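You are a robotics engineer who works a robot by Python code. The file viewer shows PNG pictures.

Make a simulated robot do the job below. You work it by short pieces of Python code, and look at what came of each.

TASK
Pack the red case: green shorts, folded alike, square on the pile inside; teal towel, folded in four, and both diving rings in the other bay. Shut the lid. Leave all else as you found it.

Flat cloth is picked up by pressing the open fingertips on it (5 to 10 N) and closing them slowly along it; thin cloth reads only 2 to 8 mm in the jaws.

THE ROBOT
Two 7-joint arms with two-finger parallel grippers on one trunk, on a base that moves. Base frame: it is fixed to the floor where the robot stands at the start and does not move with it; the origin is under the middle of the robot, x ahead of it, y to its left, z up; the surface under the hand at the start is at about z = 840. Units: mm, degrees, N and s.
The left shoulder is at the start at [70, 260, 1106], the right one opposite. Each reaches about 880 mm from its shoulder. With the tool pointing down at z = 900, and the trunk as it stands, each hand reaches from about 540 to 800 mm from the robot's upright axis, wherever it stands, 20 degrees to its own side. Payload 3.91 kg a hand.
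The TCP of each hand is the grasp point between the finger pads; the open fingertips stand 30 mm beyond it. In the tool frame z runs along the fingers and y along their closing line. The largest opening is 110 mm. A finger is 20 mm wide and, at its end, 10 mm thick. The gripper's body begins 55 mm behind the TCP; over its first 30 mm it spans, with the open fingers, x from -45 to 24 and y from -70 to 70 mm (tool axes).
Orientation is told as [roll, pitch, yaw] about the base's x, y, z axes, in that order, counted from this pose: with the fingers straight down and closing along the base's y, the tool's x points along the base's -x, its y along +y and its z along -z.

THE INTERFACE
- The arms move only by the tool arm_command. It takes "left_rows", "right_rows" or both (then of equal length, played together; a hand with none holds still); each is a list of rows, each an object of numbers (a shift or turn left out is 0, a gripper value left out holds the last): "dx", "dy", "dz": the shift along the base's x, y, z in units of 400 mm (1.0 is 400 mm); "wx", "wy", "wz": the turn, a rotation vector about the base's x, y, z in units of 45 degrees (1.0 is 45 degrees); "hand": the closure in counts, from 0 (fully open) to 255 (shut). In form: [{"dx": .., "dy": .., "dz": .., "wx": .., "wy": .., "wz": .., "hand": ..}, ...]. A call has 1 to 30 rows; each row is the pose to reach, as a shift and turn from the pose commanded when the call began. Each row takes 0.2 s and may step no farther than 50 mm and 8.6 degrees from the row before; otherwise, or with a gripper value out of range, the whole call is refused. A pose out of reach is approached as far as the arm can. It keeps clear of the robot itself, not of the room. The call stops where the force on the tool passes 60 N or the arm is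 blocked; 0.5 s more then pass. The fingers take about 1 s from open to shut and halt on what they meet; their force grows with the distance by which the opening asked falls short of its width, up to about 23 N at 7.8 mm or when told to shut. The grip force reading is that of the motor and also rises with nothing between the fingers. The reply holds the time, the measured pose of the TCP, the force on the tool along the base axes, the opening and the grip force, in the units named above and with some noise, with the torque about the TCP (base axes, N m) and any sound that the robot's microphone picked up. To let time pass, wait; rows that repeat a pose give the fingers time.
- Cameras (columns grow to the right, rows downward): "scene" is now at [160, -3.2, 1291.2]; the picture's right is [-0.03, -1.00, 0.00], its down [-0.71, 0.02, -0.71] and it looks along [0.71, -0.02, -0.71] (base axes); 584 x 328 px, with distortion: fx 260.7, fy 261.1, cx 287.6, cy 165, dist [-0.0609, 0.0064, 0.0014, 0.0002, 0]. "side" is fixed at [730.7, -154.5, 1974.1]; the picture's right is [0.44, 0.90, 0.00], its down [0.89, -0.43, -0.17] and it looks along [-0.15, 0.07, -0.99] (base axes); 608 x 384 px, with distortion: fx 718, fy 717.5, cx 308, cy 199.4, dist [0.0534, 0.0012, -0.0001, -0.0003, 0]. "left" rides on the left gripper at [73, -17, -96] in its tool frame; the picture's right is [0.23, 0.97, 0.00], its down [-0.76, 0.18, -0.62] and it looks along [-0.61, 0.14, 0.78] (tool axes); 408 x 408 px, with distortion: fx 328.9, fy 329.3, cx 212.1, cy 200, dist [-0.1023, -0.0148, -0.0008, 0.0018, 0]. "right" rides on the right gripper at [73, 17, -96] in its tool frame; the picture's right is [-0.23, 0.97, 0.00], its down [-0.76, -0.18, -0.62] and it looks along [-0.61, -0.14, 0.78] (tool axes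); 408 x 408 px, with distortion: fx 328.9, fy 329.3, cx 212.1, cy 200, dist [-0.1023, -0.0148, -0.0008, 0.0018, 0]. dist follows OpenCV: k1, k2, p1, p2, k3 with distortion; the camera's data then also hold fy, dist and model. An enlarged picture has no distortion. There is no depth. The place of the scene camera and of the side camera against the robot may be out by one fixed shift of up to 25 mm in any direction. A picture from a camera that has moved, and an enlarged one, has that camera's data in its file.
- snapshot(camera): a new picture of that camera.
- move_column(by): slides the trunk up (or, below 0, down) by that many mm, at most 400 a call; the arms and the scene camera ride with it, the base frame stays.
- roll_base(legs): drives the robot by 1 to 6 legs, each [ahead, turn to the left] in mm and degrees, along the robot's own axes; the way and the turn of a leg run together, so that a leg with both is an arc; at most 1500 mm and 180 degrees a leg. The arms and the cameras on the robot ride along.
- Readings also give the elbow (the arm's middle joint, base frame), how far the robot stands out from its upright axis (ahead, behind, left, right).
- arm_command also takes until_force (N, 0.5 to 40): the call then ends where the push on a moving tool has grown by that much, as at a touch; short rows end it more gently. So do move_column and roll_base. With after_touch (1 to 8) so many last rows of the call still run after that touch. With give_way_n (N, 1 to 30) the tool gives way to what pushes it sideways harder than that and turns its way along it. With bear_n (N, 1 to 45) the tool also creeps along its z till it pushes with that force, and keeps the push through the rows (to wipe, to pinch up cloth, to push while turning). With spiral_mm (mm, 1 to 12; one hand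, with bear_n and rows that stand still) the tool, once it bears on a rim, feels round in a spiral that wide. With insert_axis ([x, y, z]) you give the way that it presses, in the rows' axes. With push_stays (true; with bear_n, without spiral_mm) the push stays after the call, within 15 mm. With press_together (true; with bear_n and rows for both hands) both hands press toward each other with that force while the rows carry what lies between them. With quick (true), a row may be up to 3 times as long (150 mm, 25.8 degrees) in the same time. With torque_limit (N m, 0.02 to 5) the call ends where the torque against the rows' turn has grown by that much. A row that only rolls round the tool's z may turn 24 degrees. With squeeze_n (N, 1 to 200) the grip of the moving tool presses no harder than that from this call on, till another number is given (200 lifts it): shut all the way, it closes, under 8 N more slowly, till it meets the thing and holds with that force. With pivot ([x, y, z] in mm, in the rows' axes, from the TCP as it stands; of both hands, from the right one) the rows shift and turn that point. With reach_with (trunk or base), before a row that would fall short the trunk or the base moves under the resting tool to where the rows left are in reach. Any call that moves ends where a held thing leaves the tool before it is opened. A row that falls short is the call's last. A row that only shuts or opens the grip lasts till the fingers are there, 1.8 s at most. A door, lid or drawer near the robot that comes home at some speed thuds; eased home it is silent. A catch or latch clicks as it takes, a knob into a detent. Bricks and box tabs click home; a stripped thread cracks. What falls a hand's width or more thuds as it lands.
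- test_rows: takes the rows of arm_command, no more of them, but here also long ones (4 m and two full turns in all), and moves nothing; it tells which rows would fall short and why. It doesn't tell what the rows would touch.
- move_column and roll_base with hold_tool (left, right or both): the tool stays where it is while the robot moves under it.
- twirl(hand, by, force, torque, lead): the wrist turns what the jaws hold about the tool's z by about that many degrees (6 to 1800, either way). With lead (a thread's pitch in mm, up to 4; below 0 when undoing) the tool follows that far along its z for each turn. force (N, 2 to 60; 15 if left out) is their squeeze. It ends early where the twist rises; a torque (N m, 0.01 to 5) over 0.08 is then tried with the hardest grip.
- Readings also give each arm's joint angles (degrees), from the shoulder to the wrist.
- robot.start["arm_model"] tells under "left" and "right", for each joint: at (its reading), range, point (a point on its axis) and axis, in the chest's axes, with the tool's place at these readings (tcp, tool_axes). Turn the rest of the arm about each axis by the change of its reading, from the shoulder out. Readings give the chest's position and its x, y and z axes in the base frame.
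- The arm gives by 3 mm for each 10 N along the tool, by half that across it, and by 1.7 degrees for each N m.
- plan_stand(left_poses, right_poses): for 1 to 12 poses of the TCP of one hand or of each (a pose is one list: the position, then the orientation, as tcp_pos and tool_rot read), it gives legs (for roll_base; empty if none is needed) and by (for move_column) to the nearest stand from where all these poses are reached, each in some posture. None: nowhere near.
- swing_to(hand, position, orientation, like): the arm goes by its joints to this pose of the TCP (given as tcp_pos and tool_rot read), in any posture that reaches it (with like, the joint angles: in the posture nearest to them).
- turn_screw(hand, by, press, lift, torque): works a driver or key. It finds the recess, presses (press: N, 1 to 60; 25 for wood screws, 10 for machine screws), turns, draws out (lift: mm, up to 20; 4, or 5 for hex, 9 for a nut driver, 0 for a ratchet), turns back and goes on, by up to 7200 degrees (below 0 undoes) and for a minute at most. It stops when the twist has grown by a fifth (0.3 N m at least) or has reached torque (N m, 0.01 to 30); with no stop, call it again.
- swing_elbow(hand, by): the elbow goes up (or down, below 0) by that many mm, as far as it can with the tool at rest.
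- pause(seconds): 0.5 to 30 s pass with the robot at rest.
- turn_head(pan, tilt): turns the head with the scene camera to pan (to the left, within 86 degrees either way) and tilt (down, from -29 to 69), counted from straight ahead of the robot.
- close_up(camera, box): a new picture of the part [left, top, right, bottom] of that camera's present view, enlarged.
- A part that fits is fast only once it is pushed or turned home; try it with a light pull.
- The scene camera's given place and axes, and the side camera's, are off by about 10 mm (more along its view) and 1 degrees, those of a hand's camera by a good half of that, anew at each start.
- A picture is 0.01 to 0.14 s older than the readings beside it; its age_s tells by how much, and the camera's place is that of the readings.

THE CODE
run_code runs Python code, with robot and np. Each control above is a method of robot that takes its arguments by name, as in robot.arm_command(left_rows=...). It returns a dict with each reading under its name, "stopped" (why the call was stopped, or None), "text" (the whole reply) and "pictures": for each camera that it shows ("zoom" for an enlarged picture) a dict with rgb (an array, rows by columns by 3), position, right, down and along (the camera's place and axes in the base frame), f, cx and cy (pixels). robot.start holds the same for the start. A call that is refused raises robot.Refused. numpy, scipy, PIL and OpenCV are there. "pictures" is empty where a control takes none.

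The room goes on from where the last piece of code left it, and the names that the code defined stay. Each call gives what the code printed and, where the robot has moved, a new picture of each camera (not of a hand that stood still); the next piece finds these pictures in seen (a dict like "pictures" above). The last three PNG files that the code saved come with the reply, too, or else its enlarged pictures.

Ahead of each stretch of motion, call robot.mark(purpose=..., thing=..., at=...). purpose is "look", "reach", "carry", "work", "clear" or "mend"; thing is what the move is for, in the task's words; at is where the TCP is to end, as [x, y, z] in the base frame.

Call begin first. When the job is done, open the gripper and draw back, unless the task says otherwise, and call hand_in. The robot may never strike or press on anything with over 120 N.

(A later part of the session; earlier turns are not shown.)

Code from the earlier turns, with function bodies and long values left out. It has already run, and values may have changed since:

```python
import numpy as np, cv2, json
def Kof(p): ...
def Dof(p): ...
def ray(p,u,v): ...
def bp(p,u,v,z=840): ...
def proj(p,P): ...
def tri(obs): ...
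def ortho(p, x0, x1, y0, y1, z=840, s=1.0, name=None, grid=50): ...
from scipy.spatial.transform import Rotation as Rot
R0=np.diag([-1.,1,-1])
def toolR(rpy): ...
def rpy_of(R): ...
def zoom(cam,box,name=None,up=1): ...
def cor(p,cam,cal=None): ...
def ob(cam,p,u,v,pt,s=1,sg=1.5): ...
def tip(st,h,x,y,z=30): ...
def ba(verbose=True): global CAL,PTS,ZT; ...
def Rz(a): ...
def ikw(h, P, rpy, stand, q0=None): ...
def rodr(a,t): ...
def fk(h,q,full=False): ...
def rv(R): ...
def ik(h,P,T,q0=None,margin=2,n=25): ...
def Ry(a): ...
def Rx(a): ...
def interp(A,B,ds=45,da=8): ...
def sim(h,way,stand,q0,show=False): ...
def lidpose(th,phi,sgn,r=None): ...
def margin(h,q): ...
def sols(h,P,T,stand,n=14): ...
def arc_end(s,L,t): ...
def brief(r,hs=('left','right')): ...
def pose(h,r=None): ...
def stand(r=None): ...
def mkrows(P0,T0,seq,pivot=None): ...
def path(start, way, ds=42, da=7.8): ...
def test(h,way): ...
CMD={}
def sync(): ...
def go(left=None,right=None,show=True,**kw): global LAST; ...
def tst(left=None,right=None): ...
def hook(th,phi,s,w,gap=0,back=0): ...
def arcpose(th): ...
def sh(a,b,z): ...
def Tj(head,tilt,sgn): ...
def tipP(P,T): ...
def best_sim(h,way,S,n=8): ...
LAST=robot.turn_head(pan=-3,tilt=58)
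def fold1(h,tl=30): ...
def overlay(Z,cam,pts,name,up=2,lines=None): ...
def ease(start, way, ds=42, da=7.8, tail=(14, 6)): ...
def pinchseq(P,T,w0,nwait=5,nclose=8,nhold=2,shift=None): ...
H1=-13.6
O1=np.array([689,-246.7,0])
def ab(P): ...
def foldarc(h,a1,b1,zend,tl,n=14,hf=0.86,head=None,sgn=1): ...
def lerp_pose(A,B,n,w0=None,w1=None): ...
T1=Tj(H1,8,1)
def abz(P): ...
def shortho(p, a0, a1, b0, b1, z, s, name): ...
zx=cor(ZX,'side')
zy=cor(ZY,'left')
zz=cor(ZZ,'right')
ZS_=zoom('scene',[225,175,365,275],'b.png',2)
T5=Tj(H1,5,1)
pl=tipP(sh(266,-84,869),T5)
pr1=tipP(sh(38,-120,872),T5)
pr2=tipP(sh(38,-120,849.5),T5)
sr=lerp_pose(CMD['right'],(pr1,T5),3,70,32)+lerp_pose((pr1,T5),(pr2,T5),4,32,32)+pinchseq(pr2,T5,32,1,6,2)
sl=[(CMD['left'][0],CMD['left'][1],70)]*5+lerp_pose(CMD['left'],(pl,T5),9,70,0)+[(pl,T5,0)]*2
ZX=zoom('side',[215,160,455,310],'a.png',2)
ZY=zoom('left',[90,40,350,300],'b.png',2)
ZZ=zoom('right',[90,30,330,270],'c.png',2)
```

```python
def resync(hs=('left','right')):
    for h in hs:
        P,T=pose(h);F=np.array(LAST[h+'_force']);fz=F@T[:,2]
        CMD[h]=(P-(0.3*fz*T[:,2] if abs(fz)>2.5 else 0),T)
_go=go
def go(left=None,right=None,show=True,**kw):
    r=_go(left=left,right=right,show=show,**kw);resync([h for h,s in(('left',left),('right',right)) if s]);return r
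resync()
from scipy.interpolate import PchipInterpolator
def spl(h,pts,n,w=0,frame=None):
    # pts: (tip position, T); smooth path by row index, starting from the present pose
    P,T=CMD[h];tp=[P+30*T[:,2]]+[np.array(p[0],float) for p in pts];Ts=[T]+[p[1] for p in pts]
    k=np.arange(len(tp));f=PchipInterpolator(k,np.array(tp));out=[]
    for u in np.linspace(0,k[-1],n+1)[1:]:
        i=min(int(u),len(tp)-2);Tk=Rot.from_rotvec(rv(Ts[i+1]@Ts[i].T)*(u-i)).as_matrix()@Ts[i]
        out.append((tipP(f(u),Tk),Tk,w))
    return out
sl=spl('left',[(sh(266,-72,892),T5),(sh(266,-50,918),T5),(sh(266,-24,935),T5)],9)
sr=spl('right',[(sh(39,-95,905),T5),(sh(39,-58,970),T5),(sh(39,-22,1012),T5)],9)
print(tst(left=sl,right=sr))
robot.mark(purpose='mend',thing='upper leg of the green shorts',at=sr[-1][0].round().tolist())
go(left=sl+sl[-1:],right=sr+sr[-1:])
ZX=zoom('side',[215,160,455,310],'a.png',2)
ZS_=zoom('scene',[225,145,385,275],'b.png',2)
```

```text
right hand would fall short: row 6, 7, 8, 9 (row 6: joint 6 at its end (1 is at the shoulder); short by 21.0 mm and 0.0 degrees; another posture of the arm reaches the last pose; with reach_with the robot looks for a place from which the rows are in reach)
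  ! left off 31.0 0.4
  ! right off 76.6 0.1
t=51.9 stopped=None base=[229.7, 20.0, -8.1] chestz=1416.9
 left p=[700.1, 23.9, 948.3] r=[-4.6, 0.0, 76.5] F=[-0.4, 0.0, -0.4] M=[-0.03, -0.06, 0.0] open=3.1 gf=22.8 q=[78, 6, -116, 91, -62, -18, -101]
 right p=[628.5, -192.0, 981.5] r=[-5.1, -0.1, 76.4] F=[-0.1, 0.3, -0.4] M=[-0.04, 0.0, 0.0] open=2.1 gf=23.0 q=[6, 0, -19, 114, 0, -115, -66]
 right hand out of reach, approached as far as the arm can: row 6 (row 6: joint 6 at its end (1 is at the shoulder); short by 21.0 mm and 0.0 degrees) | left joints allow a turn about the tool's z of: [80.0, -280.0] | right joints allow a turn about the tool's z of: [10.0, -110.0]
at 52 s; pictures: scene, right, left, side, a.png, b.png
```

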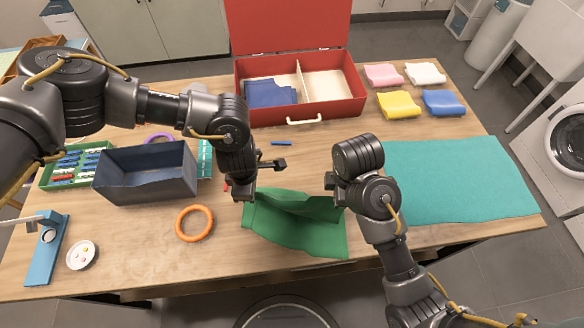

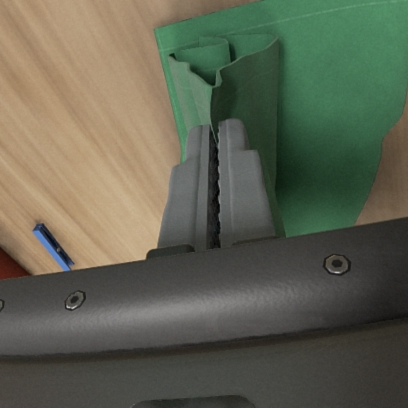

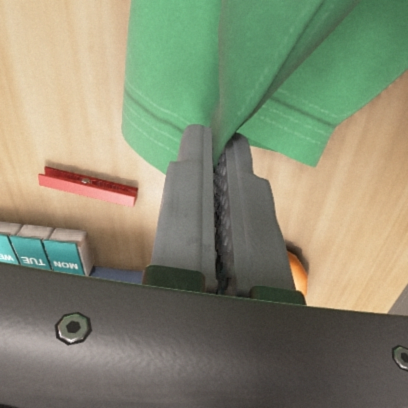

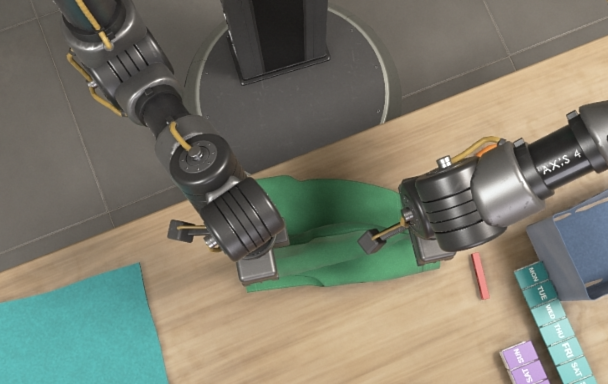

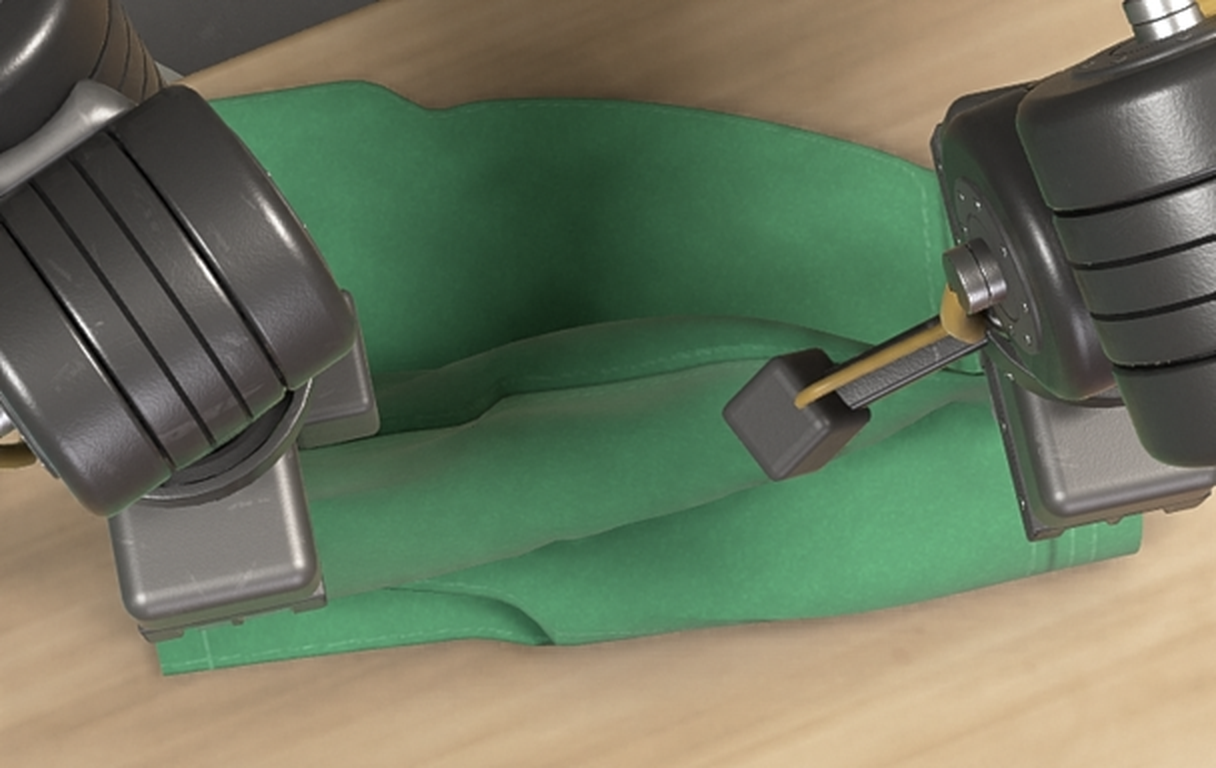

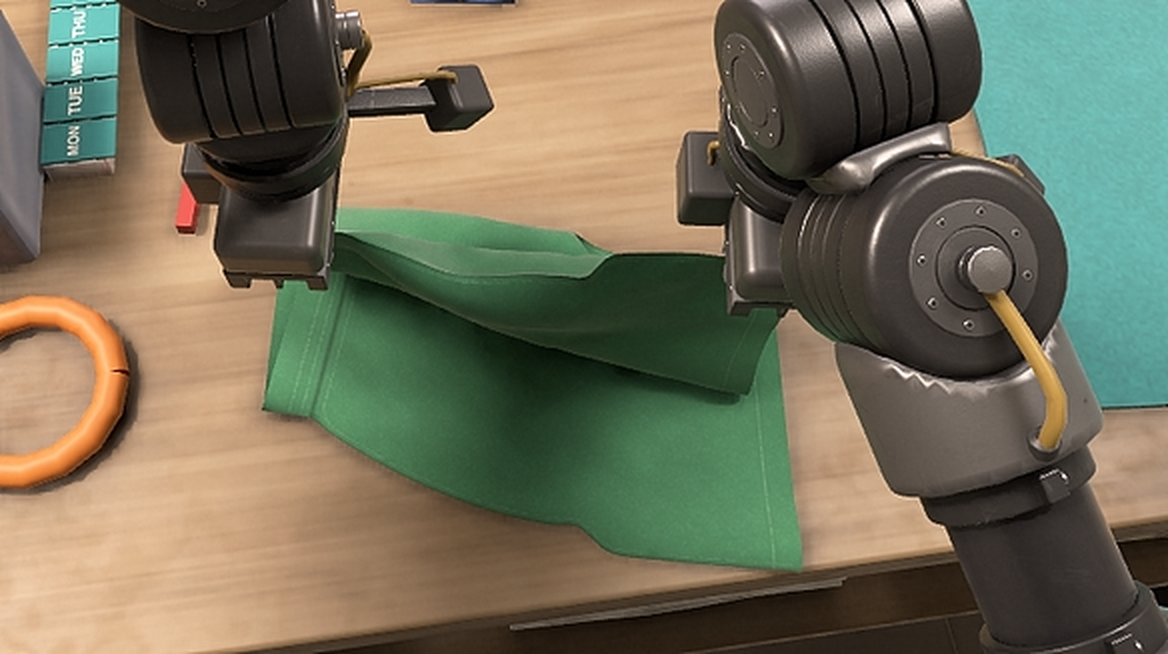

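```python
def run(left=None,right=None,**kw):
    t=tst(left=left,right=right)
    if not t.startswith('every'): print('NOT RUN:',t);return None
    return go(left=left,right=right,**kw)
T30=Tj(H1,30,1);T20=Tj(H1,20,1)
sl=spl('left',[(sh(266,-24,935),T20)],5)
sr=spl('right',[(sh(39,-22,1012),T30)],5)
r=run(left=sl+sl[-1:],right=sr+sr[-1:])
ZX=zoom('side',[215,160,455,310],'a.png',2)
ZS_=zoom('scene',[225,145,385,275],'b.png',2)
ZZ=zoom('right',[60,0,330,270],'c.png',2)
```

```text
t=54.8 stopped=None base=[229.7, 20.0, -8.1] chestz=1416.9
 left p=[718.5, 20.4, 963.1] r=[-20.3, 0.3, 76.5] F=[-0.1, -0.4, -0.2] M=[0.05, 0.0, -0.03] open=3.1 gf=22.8 q=[78, 7, -118, 99, -60, -36, -96]
 right p=[661.9, -199.7, 1038.3] r=[-30.0, -0.3, 76.3] F=[0.0, 0.5, 0.1] M=[-0.04, 0.06, -0.04] open=2.1 gf=22.5 q=[9, 14, -31, 125, -8, -102, -44]
 left joints allow a turn about the tool's z of: [90.0, -280.0] | right joints allow a turn about the tool's z of: [10.0, -130.0]
at 55 s; pictures: scene, right, left, side, a.png, b.png, c.png
```

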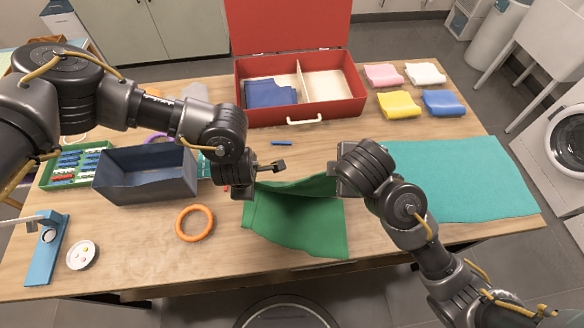

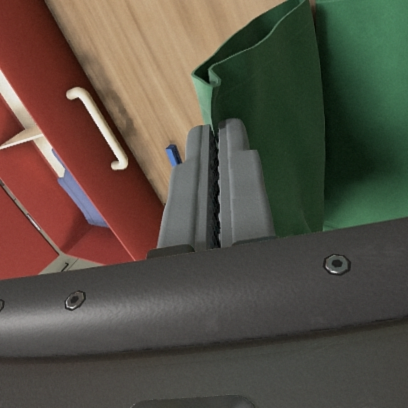

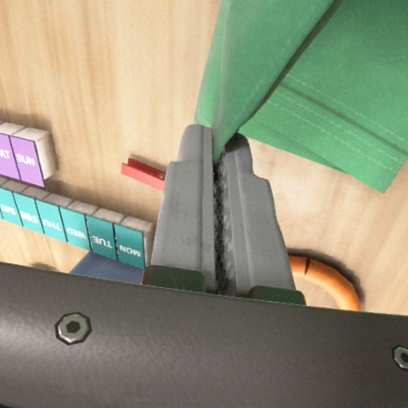

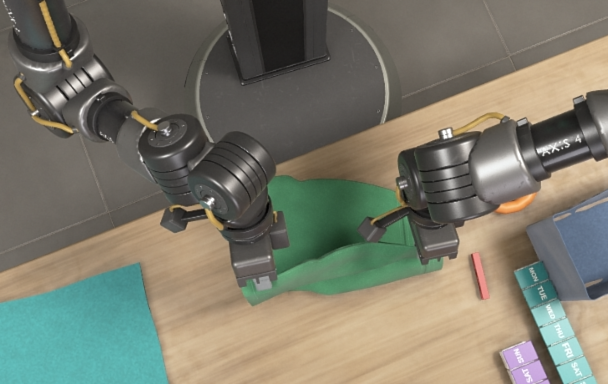

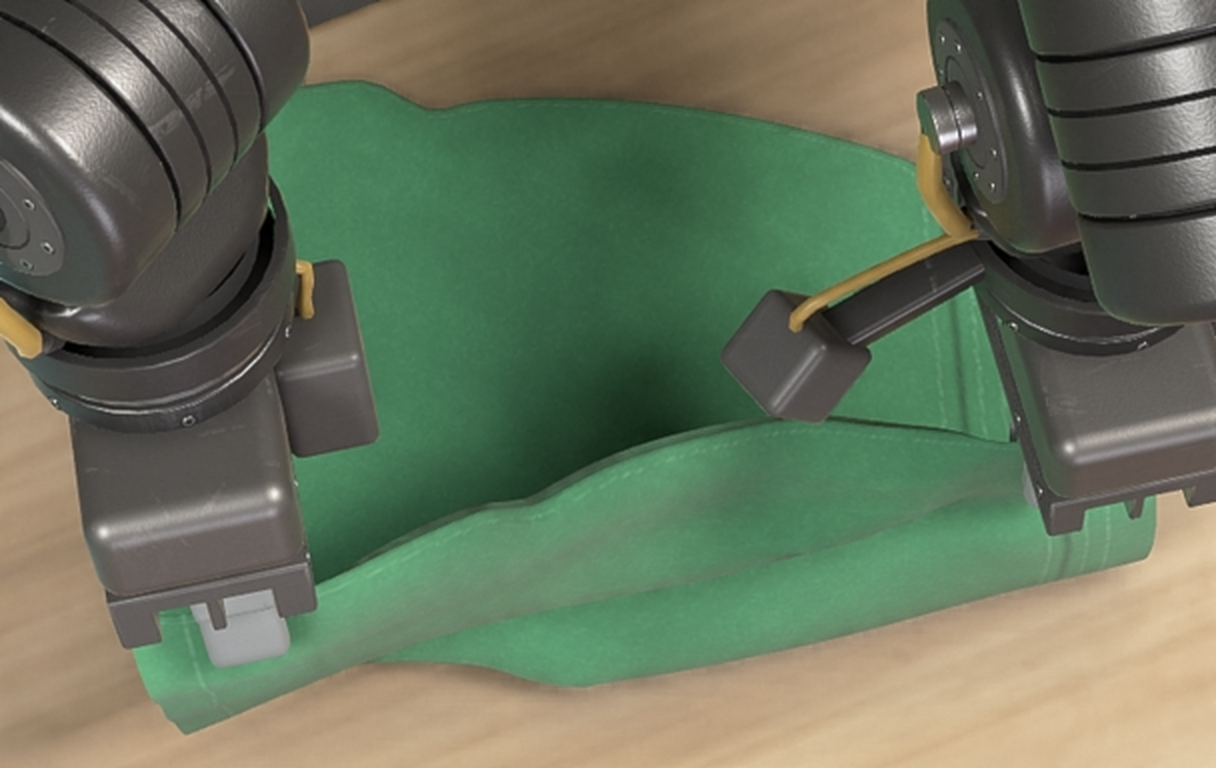

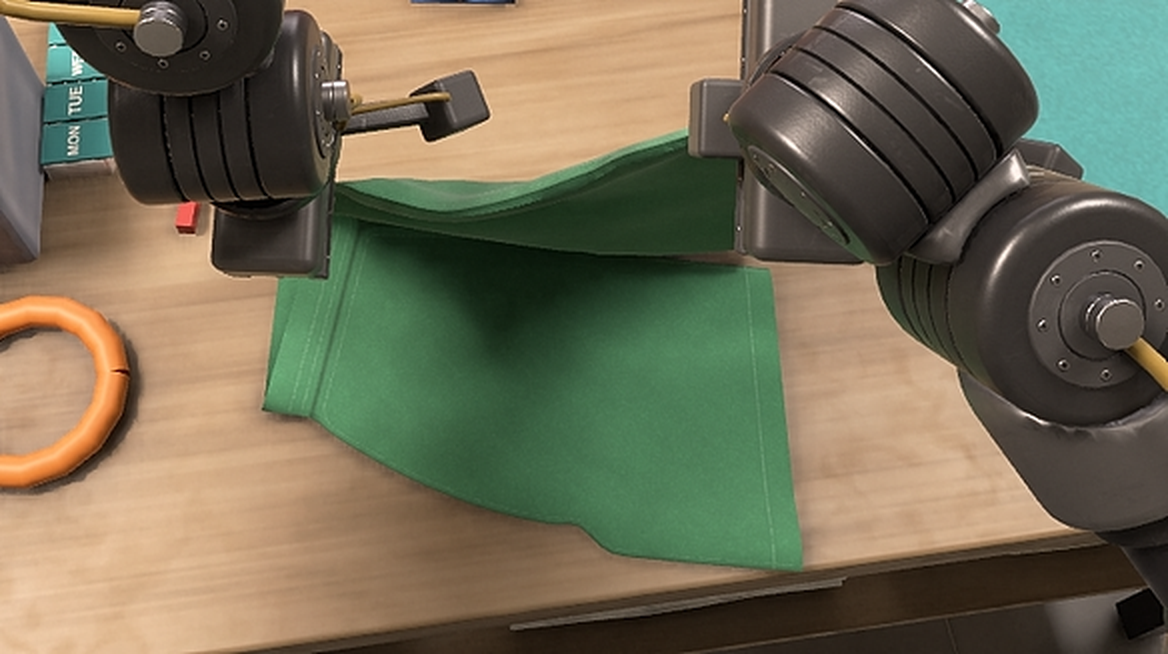

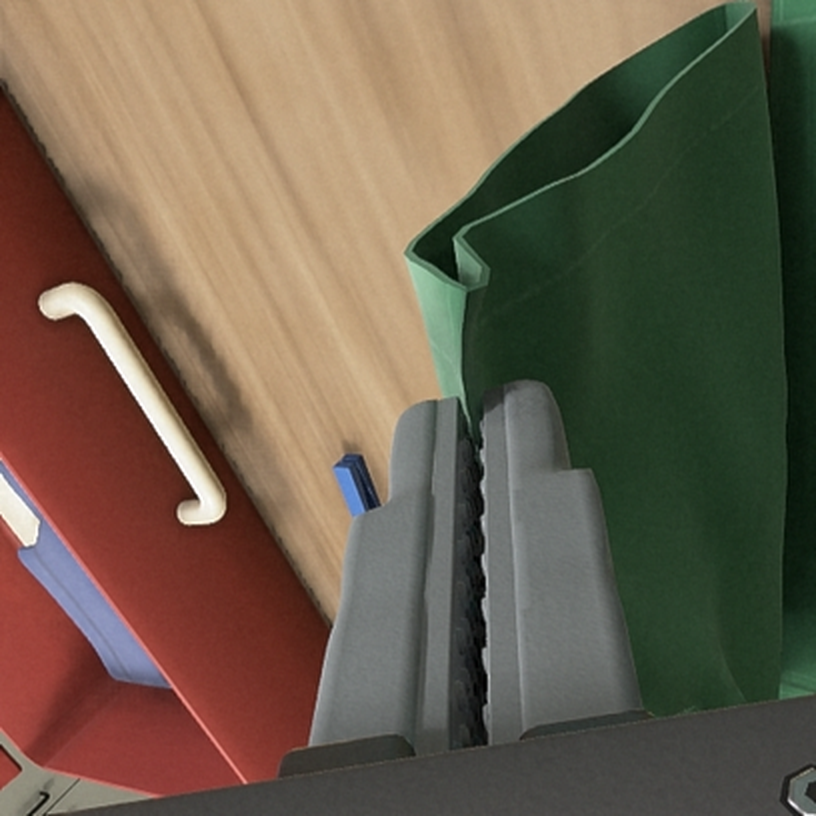

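```python
zs=cor(ZS_,'scene');print([abz(bp(zs,u/2,v/2,845)) for u,v in [(802,570),(264,410),(768,268),(615,553),(312,417)]])
T32=Tj(H1,32,1)
sr=spl('right',[(sh(39,-48,1007),T30),(sh(39,-84,982),T30),(sh(38,-122,944),T30),(sh(38,-160,898),T30),(sh(38,-187,861),T30)],15)
sl=spl('left',[(sh(266,-39,931),T20),(sh(266,-58,920),T20),(sh(266,-80,901),T30),(sh(266,-98,879),T30),(sh(266,-108,861),T30)],15)
robot.mark(purpose='work',thing='green shorts, leg onto leg',at=sr[-1][0].round().tolist())
r=run(left=sl,right=sr)
ZX=zoom('side',[215,160,455,310],'a.png',2)
ZS_=zoom('scene',[225,165,385,285],'b.png',2)
```

```text
[[-1.1, -196.0, 845.0], [296.3, -121.2, 845.0], [4.9, -21.5, 845.0], [98.0, -191.4, 845.0], [268.6, -124.1, 845.0]]
t=59.0 stopped=None base=[229.7, 20.0, -8.1] chestz=1416.4
 left p=[632.1, 40.4, 887.4] r=[-29.8, -0.5, 76.5] F=[0.3, -0.5, -0.2] M=[0.08, 0.01, 0.01] open=3.1 gf=23.5 q=[64, 4, -125, 102, -62, -63, -86]
 right p=[502.0, -163.0, 885.9] r=[-29.9, 0.2, 76.2] F=[0.4, 0.8, 0.6] M=[-0.06, 0.1, -0.05] open=2.1 gf=23.2 q=[28, 30, -90, 118, -50, -92, 54]
 left joints allow a turn about the tool's z of: [100.0, -360.0] | right joints allow a turn about the tool's z of: [160.0, -240.0]
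at 59 s; pictures: scene, right, left, side, a.png, b.png
```

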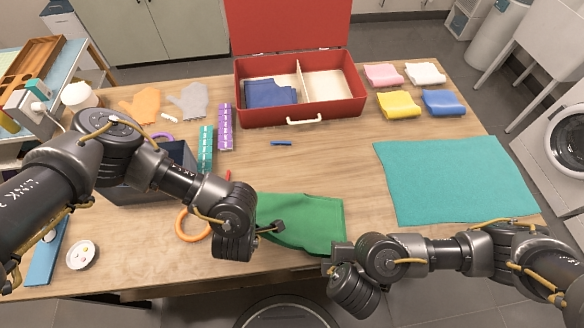

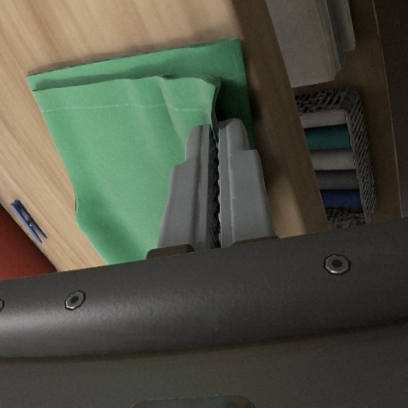

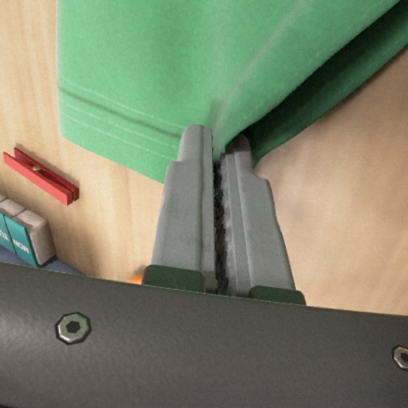

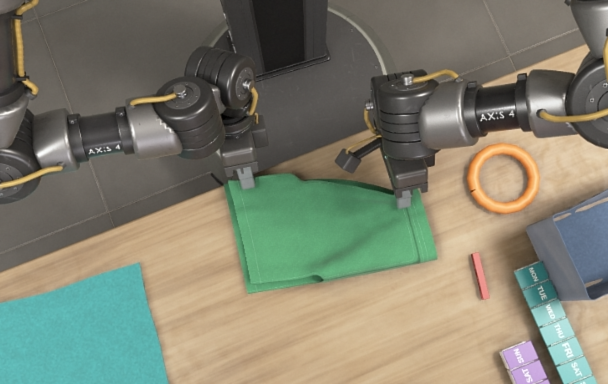

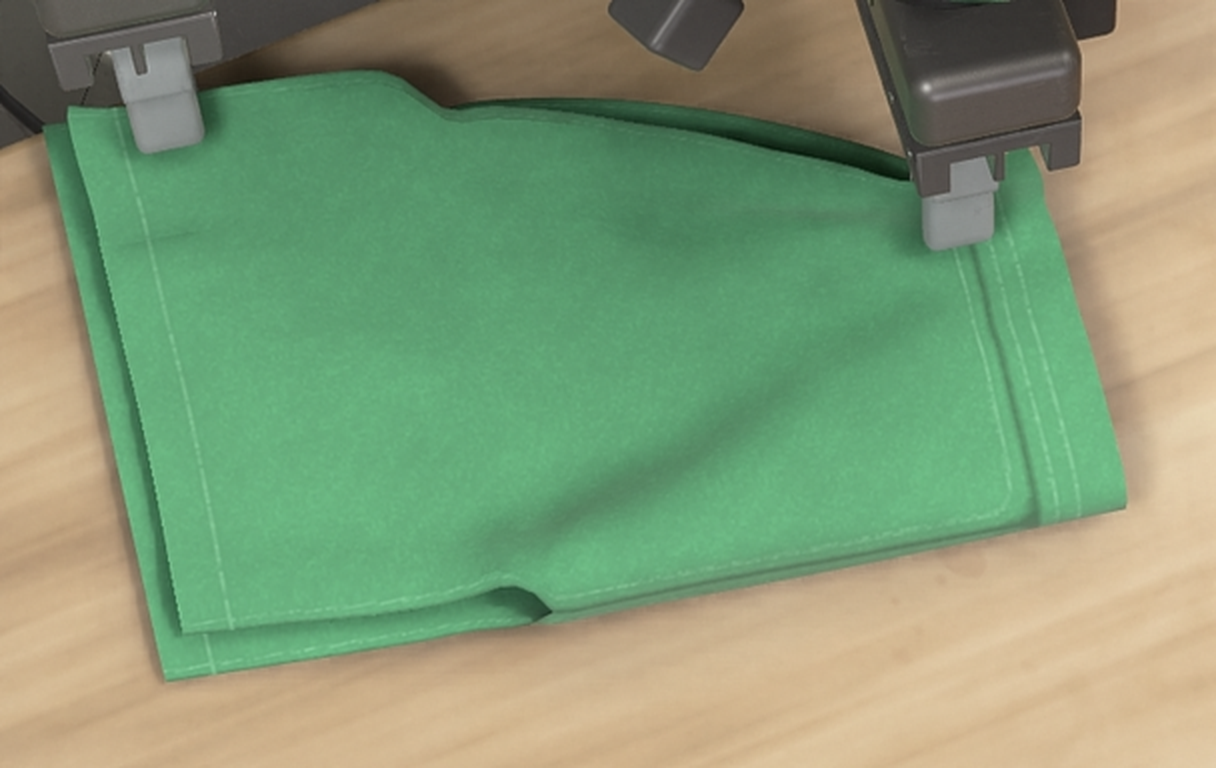

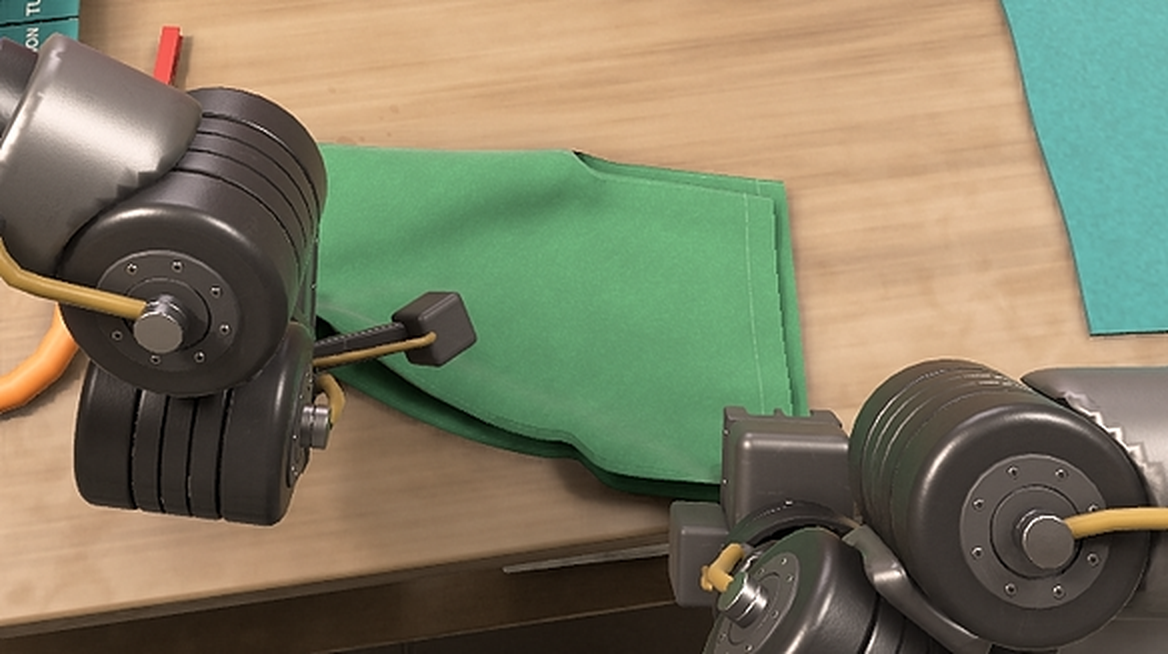

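```python
CYaw=-3.0
def slay(tl=(0,0,0,0,0)):
    y=-84
    pts=[(1165,y-2,1230),(1160,y-2,1120),(1050,y+4,1010),(1110,y,960),(1178,y-3,895),(1190,y-3,980)]
    return [(tipP(p,Tj(CYaw,t,1)),Tj(CYaw,t,1)) for p,t in zip(pts,(tl[0],)+tuple(tl))]
Tw=Rz(H1)@R0
wpin=[(tipP(sh(272,-85,900),Tw),Tw),(tipP(sh(272,-85,843),Tw),Tw),(tipP(sh(180,-85,1000),Tw),Tw),(tipP(sh(120,-85,1130),Rz(40)@Tw),Rz(40)@Tw),(tipP(sh(110,-20,1230),Tj(CYaw,0,1)),Tj(CYaw,0,1))]
S=stand()
for h in('left','right'):
    print(h,sim(h,wpin,S,LAST[h+'_joint angles'])[0])
    print('  ',tst(**{h:wpin})[:260])
for h in('left','right'):
    q0=sim(h,wpin,S,LAST[h+'_joint angles'])[1];res=[]
    for L_ in (200,240,280):
        for t in (-30,-15,0,15,30):
            s=arc_end(S,L_,t)+(1416,)
            o,q=sim(h,slay(),s,q0);res.append((sum(e for e,_ in o),-min(m for _,m in o),L_,t,np.round(s).tolist(),o))
    res.sort(key=lambda t:t[:2]);print(h)
    for x in res[:5]: print(x)
```

```text
left [(20, 2), (39, 2), (19, 2), (0, 9), (0, 7)]
   left hand would fall short: row 1, 2, 3 (row 1: joint 3, 7 at its end (1 is at the shoulder); short by 3.0 mm and 3.0 degrees; another posture of the arm reaches the last pose; with reach_with the robot looks for a place from which the rows are in reach)
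right [(0, 7), (0, 7), (54, 2), (147, 2), (207, 2)]
   right hand would fall short: row 1, 2, 3, 4, 5 (row 1: the arm would meet the other arm; short by 125.0 mm and 44.0 degrees; another posture of the arm reaches the last pose; with reach_with the robot looks for a place from which the rows are in reach)
left
(0, -14, 280, -15, [502.0, -51.0, -23.0, 1416.0], [(0, 14), (0, 19), (0, 23), (0, 25), (0, 26), (0, 23)])
(0, -11, 240, -30, [452.0, -69.0, -38.0, 1416.0], [(0, 11), (0, 14), (0, 19), (0, 25), (0, 27), (0, 25)])
(0, -11, 280, -30, [488.0, -84.0, -38.0, 1416.0], [(0, 11), (0, 14), (0, 19), (0, 25), (0, 27), (0, 25)])
(0, -10, 200, -30, [415.0, -53.0, -38.0, 1416.0], [(0, 10), (0, 13), (0, 19), (0, 25), (0, 25), (0, 23)])
(10, -2, 240, -15, [464.0, -40.0, -23.0, 1416.0], [(0, 13), (0, 17), (0, 21), (0, 25), (10, 2), (0, 3)])
right
(172, -2, 200, 15, [433.0, 22.0, 7.0, 1416.0], [(74, 2), (0, 11), (36, 2), (0, 5), (36, 2), (26, 2)])
(194, -2, 280, 0, [511.0, -15.0, -8.0, 1416.0], [(67, 2), (30, 2), (8, 2), (0, 4), (46, 2), (43, 2)])
(203, -2, 240, 0, [471.0, -9.0, -8.0, 1416.0], [(48, 2), (10, 2), (5, 2), (0, 4), (75, 2), (65, 2)])
(214, -2, 240, 15, [473.0, 22.0, 7.0, 1416.0], [(102, 2), (67, 2), (45, 2), (0, 2), (0, 14), (0, 19)])
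(324, -2, 200, 30, [430.0, 48.0, 22.0, 1416.0], [(141, 2), (100, 2), (67, 2), (16, 2), (0, 16), (0, 15)])
at 59 s; pictures: scene, side
```

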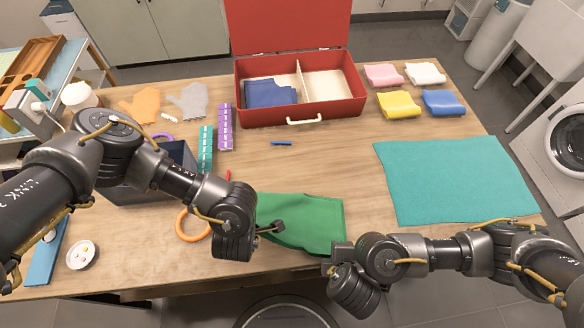

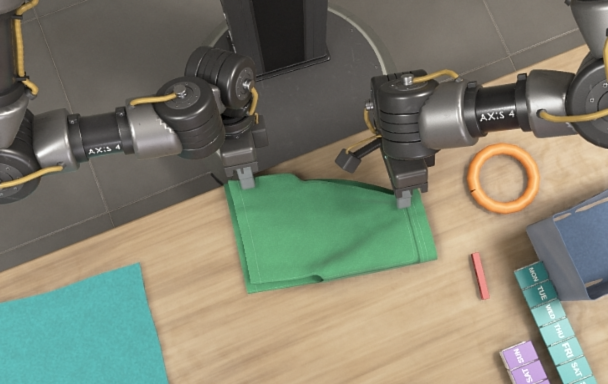

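```python
def slay(sgn=-1):
    y=-84
    pts=[(1165,y-2,1230),(1160,y-2,1120),(1050,y+4,1010),(1110,y,960),(1178,y-3,895),(1190,y-3,980)]
    return [(tipP(p,Tj(CYaw,0,sgn)),Tj(CYaw,0,sgn)) for p in pts]
Tw=Rz(H1+180)@R0
def release(h,w=28,back=45,n=3):
    P,T=CMD[h]
    return [(P-T[:,2]*2*k,T,w*k/n) for k in range(1,n+1)]+[(P-T[:,2]*14,T,w),(P-T[:,2]*back*0.6,T,w),(P-T[:,2]*back,T,w)]
sl=release('left');sr=release('right')
sl+=path(sl[-1],[(tipP(sh(272,-80,915),Tw),Tw,70)])
sr+=path(sr[-1],[([560,-350,1040],Tj(H1,25,1),40)],ds=30)
wpin=[(tipP(sh(272,-85,843),Tw),Tw),(tipP(sh(180,-85,1000),Tw),Tw),(tipP(sh(120,-85,1130),Rz(40)@Tw),Rz(40)@Tw),(tipP(sh(110,-20,1230),Tj(CYaw,0,-1)),Tj(CYaw,0,-1))]
print(tst(left=sl+wpin,right=sr))
q0=sim('left',[sl[-1][:2]]+wpin,S,LAST['left_joint angles'],True)[1]
for L_,t in [(240,-25),(260,-20),(280,-15)]:
    s=arc_end(S,L_,t)+(1416,);print(np.round(s),sim('left',slay(),s,q0)[0])
robot.mark(purpose='reach',thing='waistband of the green shorts',at=tipP(sh(272,-85,843),Tw).round().tolist())
r=run(left=sl,right=sr)
ZX=zoom('side',[215,160,455,310],'a.png',2)
ZS_=zoom('scene',[225,165,385,285],'b.png',2)
```

```text
left hand would fall short: row 23 (row 23: the arm would meet the robot's body; short by 24.0 mm and 62.0 degrees; another posture of the arm reaches the last pose; with reach_with the robot looks for a place from which the rows are in reach)
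[675.  36. 945.] 0 16 [  80.    6. -121.   95.  -59.  -12.   -7.] elbow [ 708.  232. 1336.]
[670.  38. 873.] 0 26 [  70.    5. -120.   83.  -56.  -16.  -17.] elbow [ 688.  231. 1271.]
[ 649.  -52. 1030.] 0 16 [  92.   -7. -119.   97.  -61.   -2.    7.] elbow [ 698.  146. 1412.]
[ 635. -110. 1160.] 0 9 [ 109.  -14. -112.   97.  -61.   16.   56.] elbow [ 663.  106. 1525.]
[ 695. -135. 1260.] 0 7 [ 122.  -16. -115.   81.  -60.   35.  105.] elbow [ 628.   98. 1592.]
[ 456.  -59.  -33. 1416.] [(0, 13), (0, 16), (0, 21), (0, 25), (0, 27), (0, 24)]
[ 479.  -56.  -28. 1416.] [(0, 15), (0, 18), (0, 22), (0, 25), (0, 27), (0, 24)]
[ 502.  -51.  -23. 1416.] [(0, 14), (0, 19), (0, 23), (0, 25), (0, 26), (0, 23)]
t=63.4 stopped=None base=[229.7, 20.0, -8.1] chestz=1417.1
 left p=[675.3, 36.8, 944.5] r=[-0.1, 0.1, 166.3] F=[-0.1, 0.2, 0.0] M=[-0.04, -0.02, 0.0] open=69.6 gf=0.0 q=[74, 9, -110, 93, -68, -17, -12]
 right p=[560.0, -349.2, 1040.4] r=[-25.3, 0.1, 76.6] F=[0.5, 0.4, 0.1] M=[-0.04, 0.06, -0.03] open=40.2 gf=0.1 q=[3, 42, -42, 139, 63, -102, -92]
 left joints allow a turn about the tool's z of: [170.0, -190.0] | right joints allow a turn about the tool's z of: [50.0, -80.0]
at 63 s; pictures: scene, right, left, side, a.png, b.png
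```

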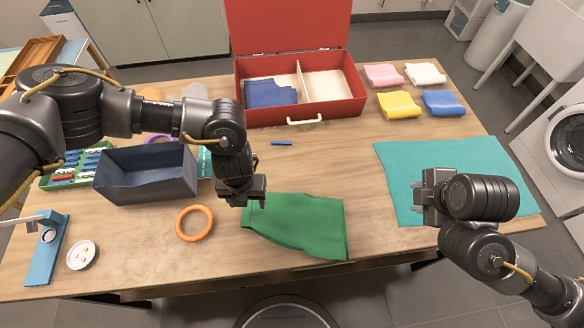

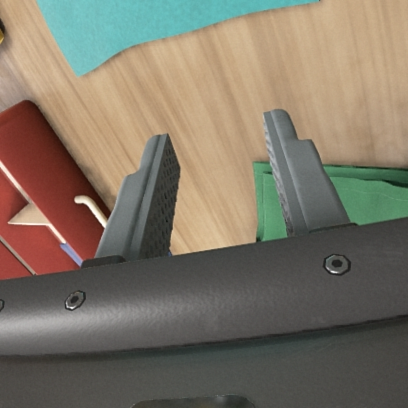

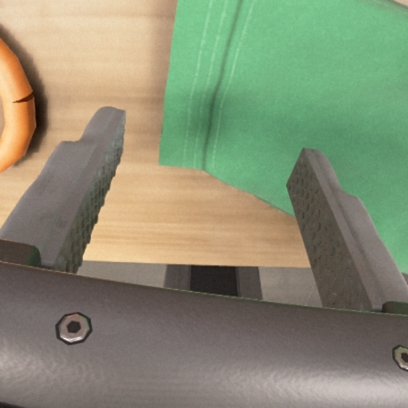

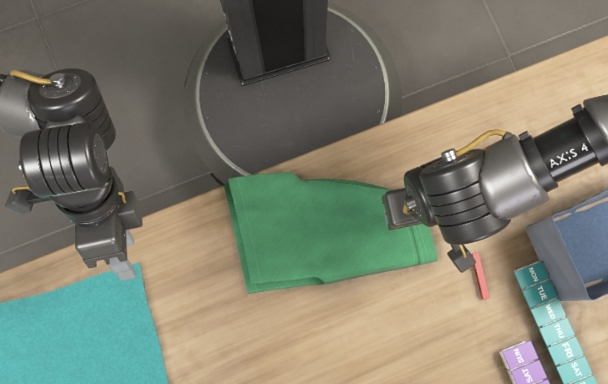

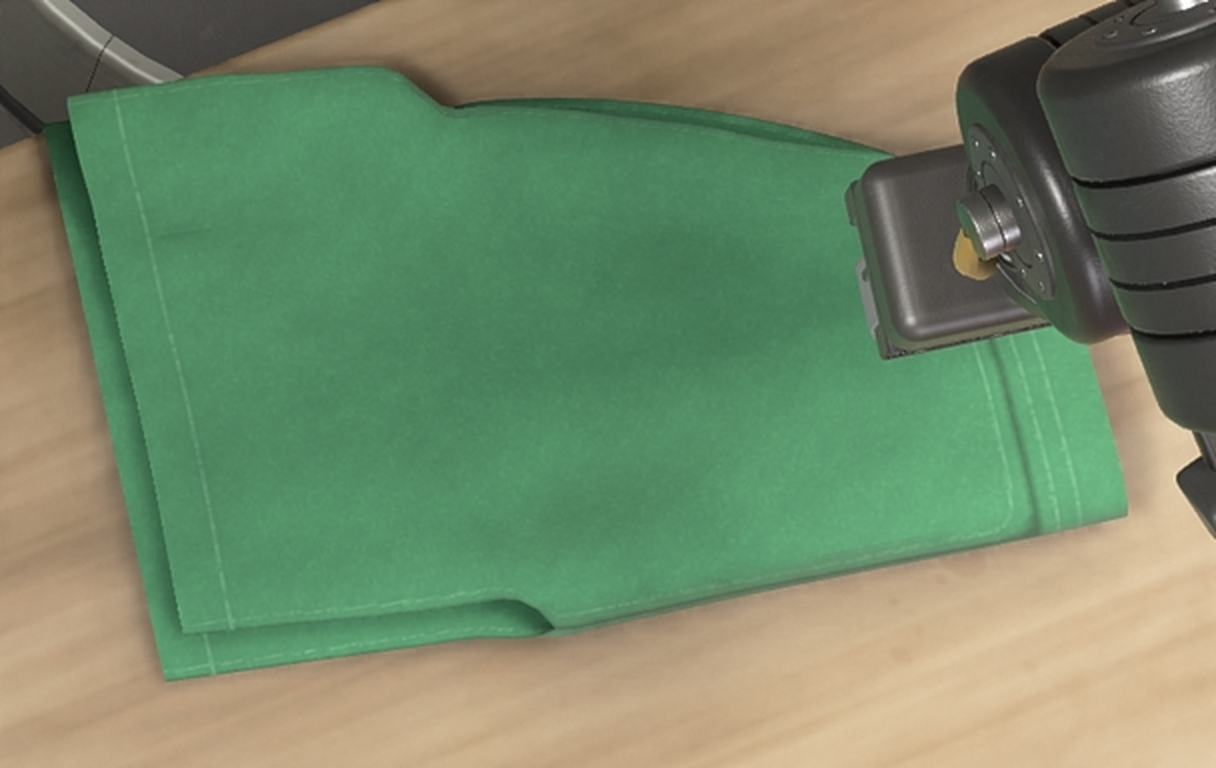

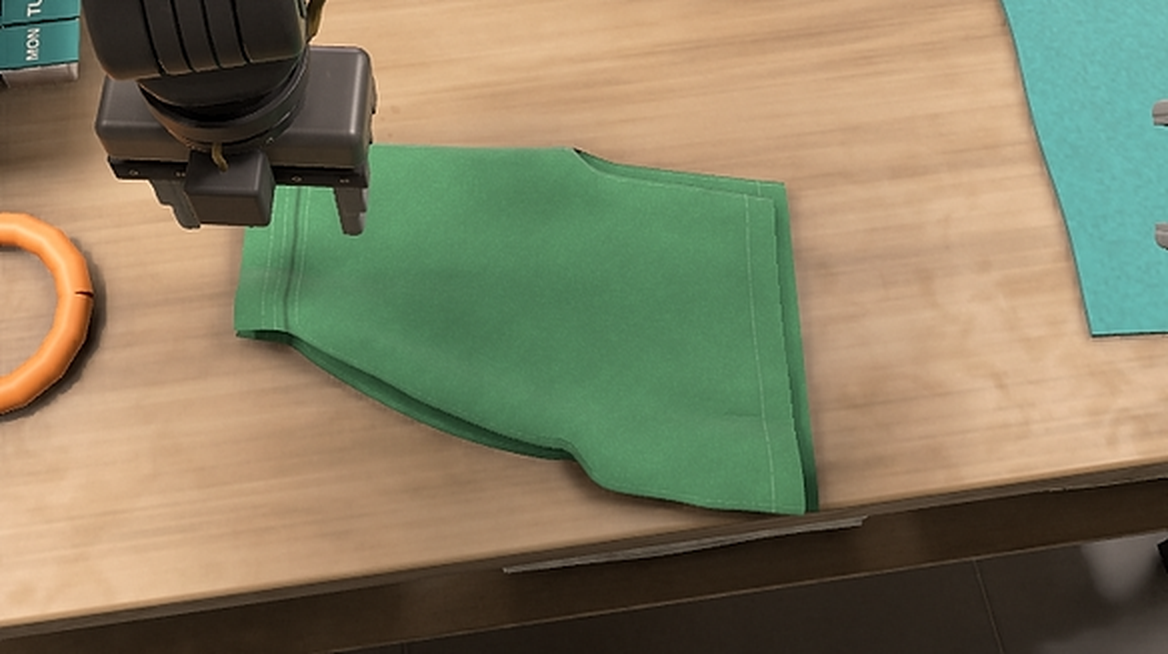

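```python
lp=cor(seen['left'],'left');print([abz(bp(lp,u,v,850)) for u,v in [(160,164),(178,0),(205,169)]])
zs=cor(ZS_,'scene');print([abz(bp(zs,u/2,v/2,848)) for u,v in [(235,333),(244,232),(400,146),(577,149),(783,183),(817,510),(804,513)]])
g=tipP(sh(260,-84,856),Tw)
sl=ease(CMD['left'],[(g,Tw,46)],ds=22)
robot.mark(purpose='reach',thing='waistband of the green shorts',at=(g-[0,0,10]).round().tolist())
r=run(left=sl,show=False)
if r: r=go(left=pinchseq(g-[0,0,6],Tw,46,5,8,2),bear_n=8)
ZY=zoom('left',[90,0,350,280],'b.png',2)
ZS_=zoom('scene',[225,165,385,285],'a.png',2)
```

```text
[[295.4, -131.4, 850.0], [300.4, -36.1, 850.0], [266.3, -128.8, 850.0]]
[[297.7, -121.1, 848.0], [300.5, -64.8, 848.0], [219.5, -9.6, 848.0], [119.8, -7.4, 848.0], [5.4, -23.5, 848.0], [0.8, -197.6, 848.0], [7.2, -199.3, 848.0]]
t=69.5 stopped=None base=[229.7, 20.0, -8.1] chestz=1417.1
 left p=[668.8, 25.1, 878.4] r=[-0.2, 0.3, 166.6] F=[0.2, 0.0, 8.9] M=[0.02, -0.04, -0.02] open=7.7 gf=20.2 q=[67, 6, -113, 82, -62, -20, -19]
 left joints allow a turn about the tool's z of: [170.0, -210.0]
at 70 s; pictures: scene, left, side, b.png, a.png
```

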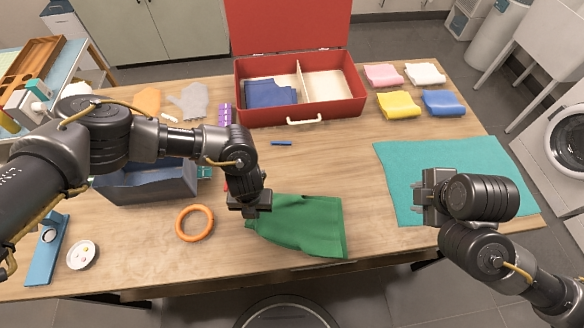

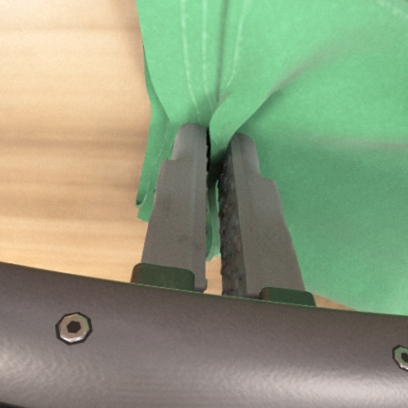

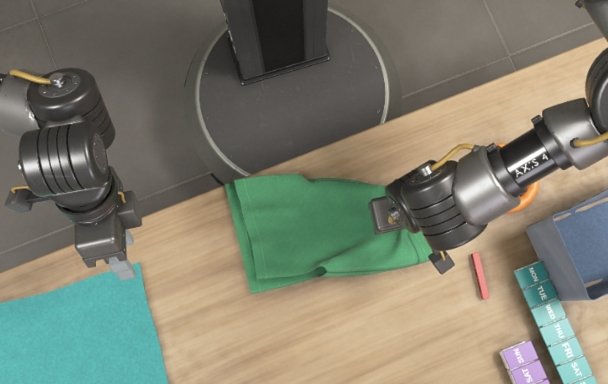

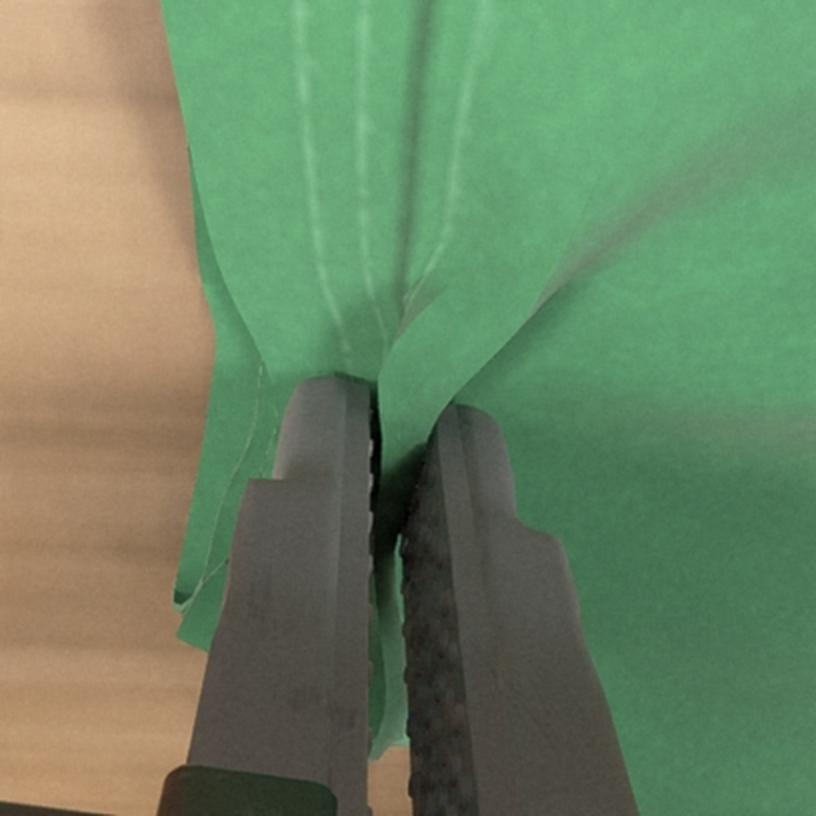

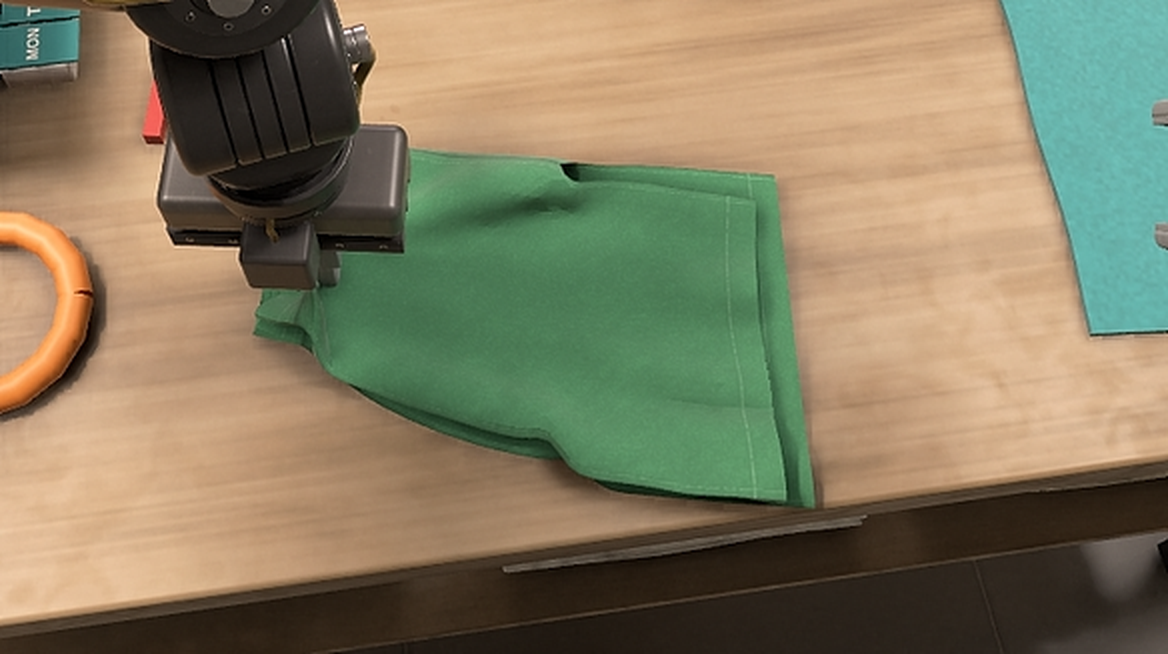

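```python
robot.mark(purpose='carry',thing='green shorts',at=[1178,-87,925])
sl=spl('left',[(sh(257,-84,865),Tw),(sh(252,-84,885),Tw)],4)
r=run(left=sl)
ZY=zoom('left',[60,0,360,290],'b.png',2)
ZS_=zoom('scene',[228,178,308,248],'a.png',2)
ZX=zoom('side',[340,165,470,285],'c.png',2)
```

```text
t=70.9 stopped=None base=[229.7, 20.0, -8.1] chestz=1417.1
 left p=[666.1, 18.4, 914.4] r=[0.4, -0.2, 166.1] F=[0.0, 0.0, -0.1] M=[-0.05, -0.01, -0.01] open=4.2 gf=22.9 q=[70, 6, -111, 87, -66, -18, -15]
 left joints allow a turn about the tool's z of: [170.0, -190.0]
at 71 s; pictures: scene, left, side, b.png, a.png, c.png
```

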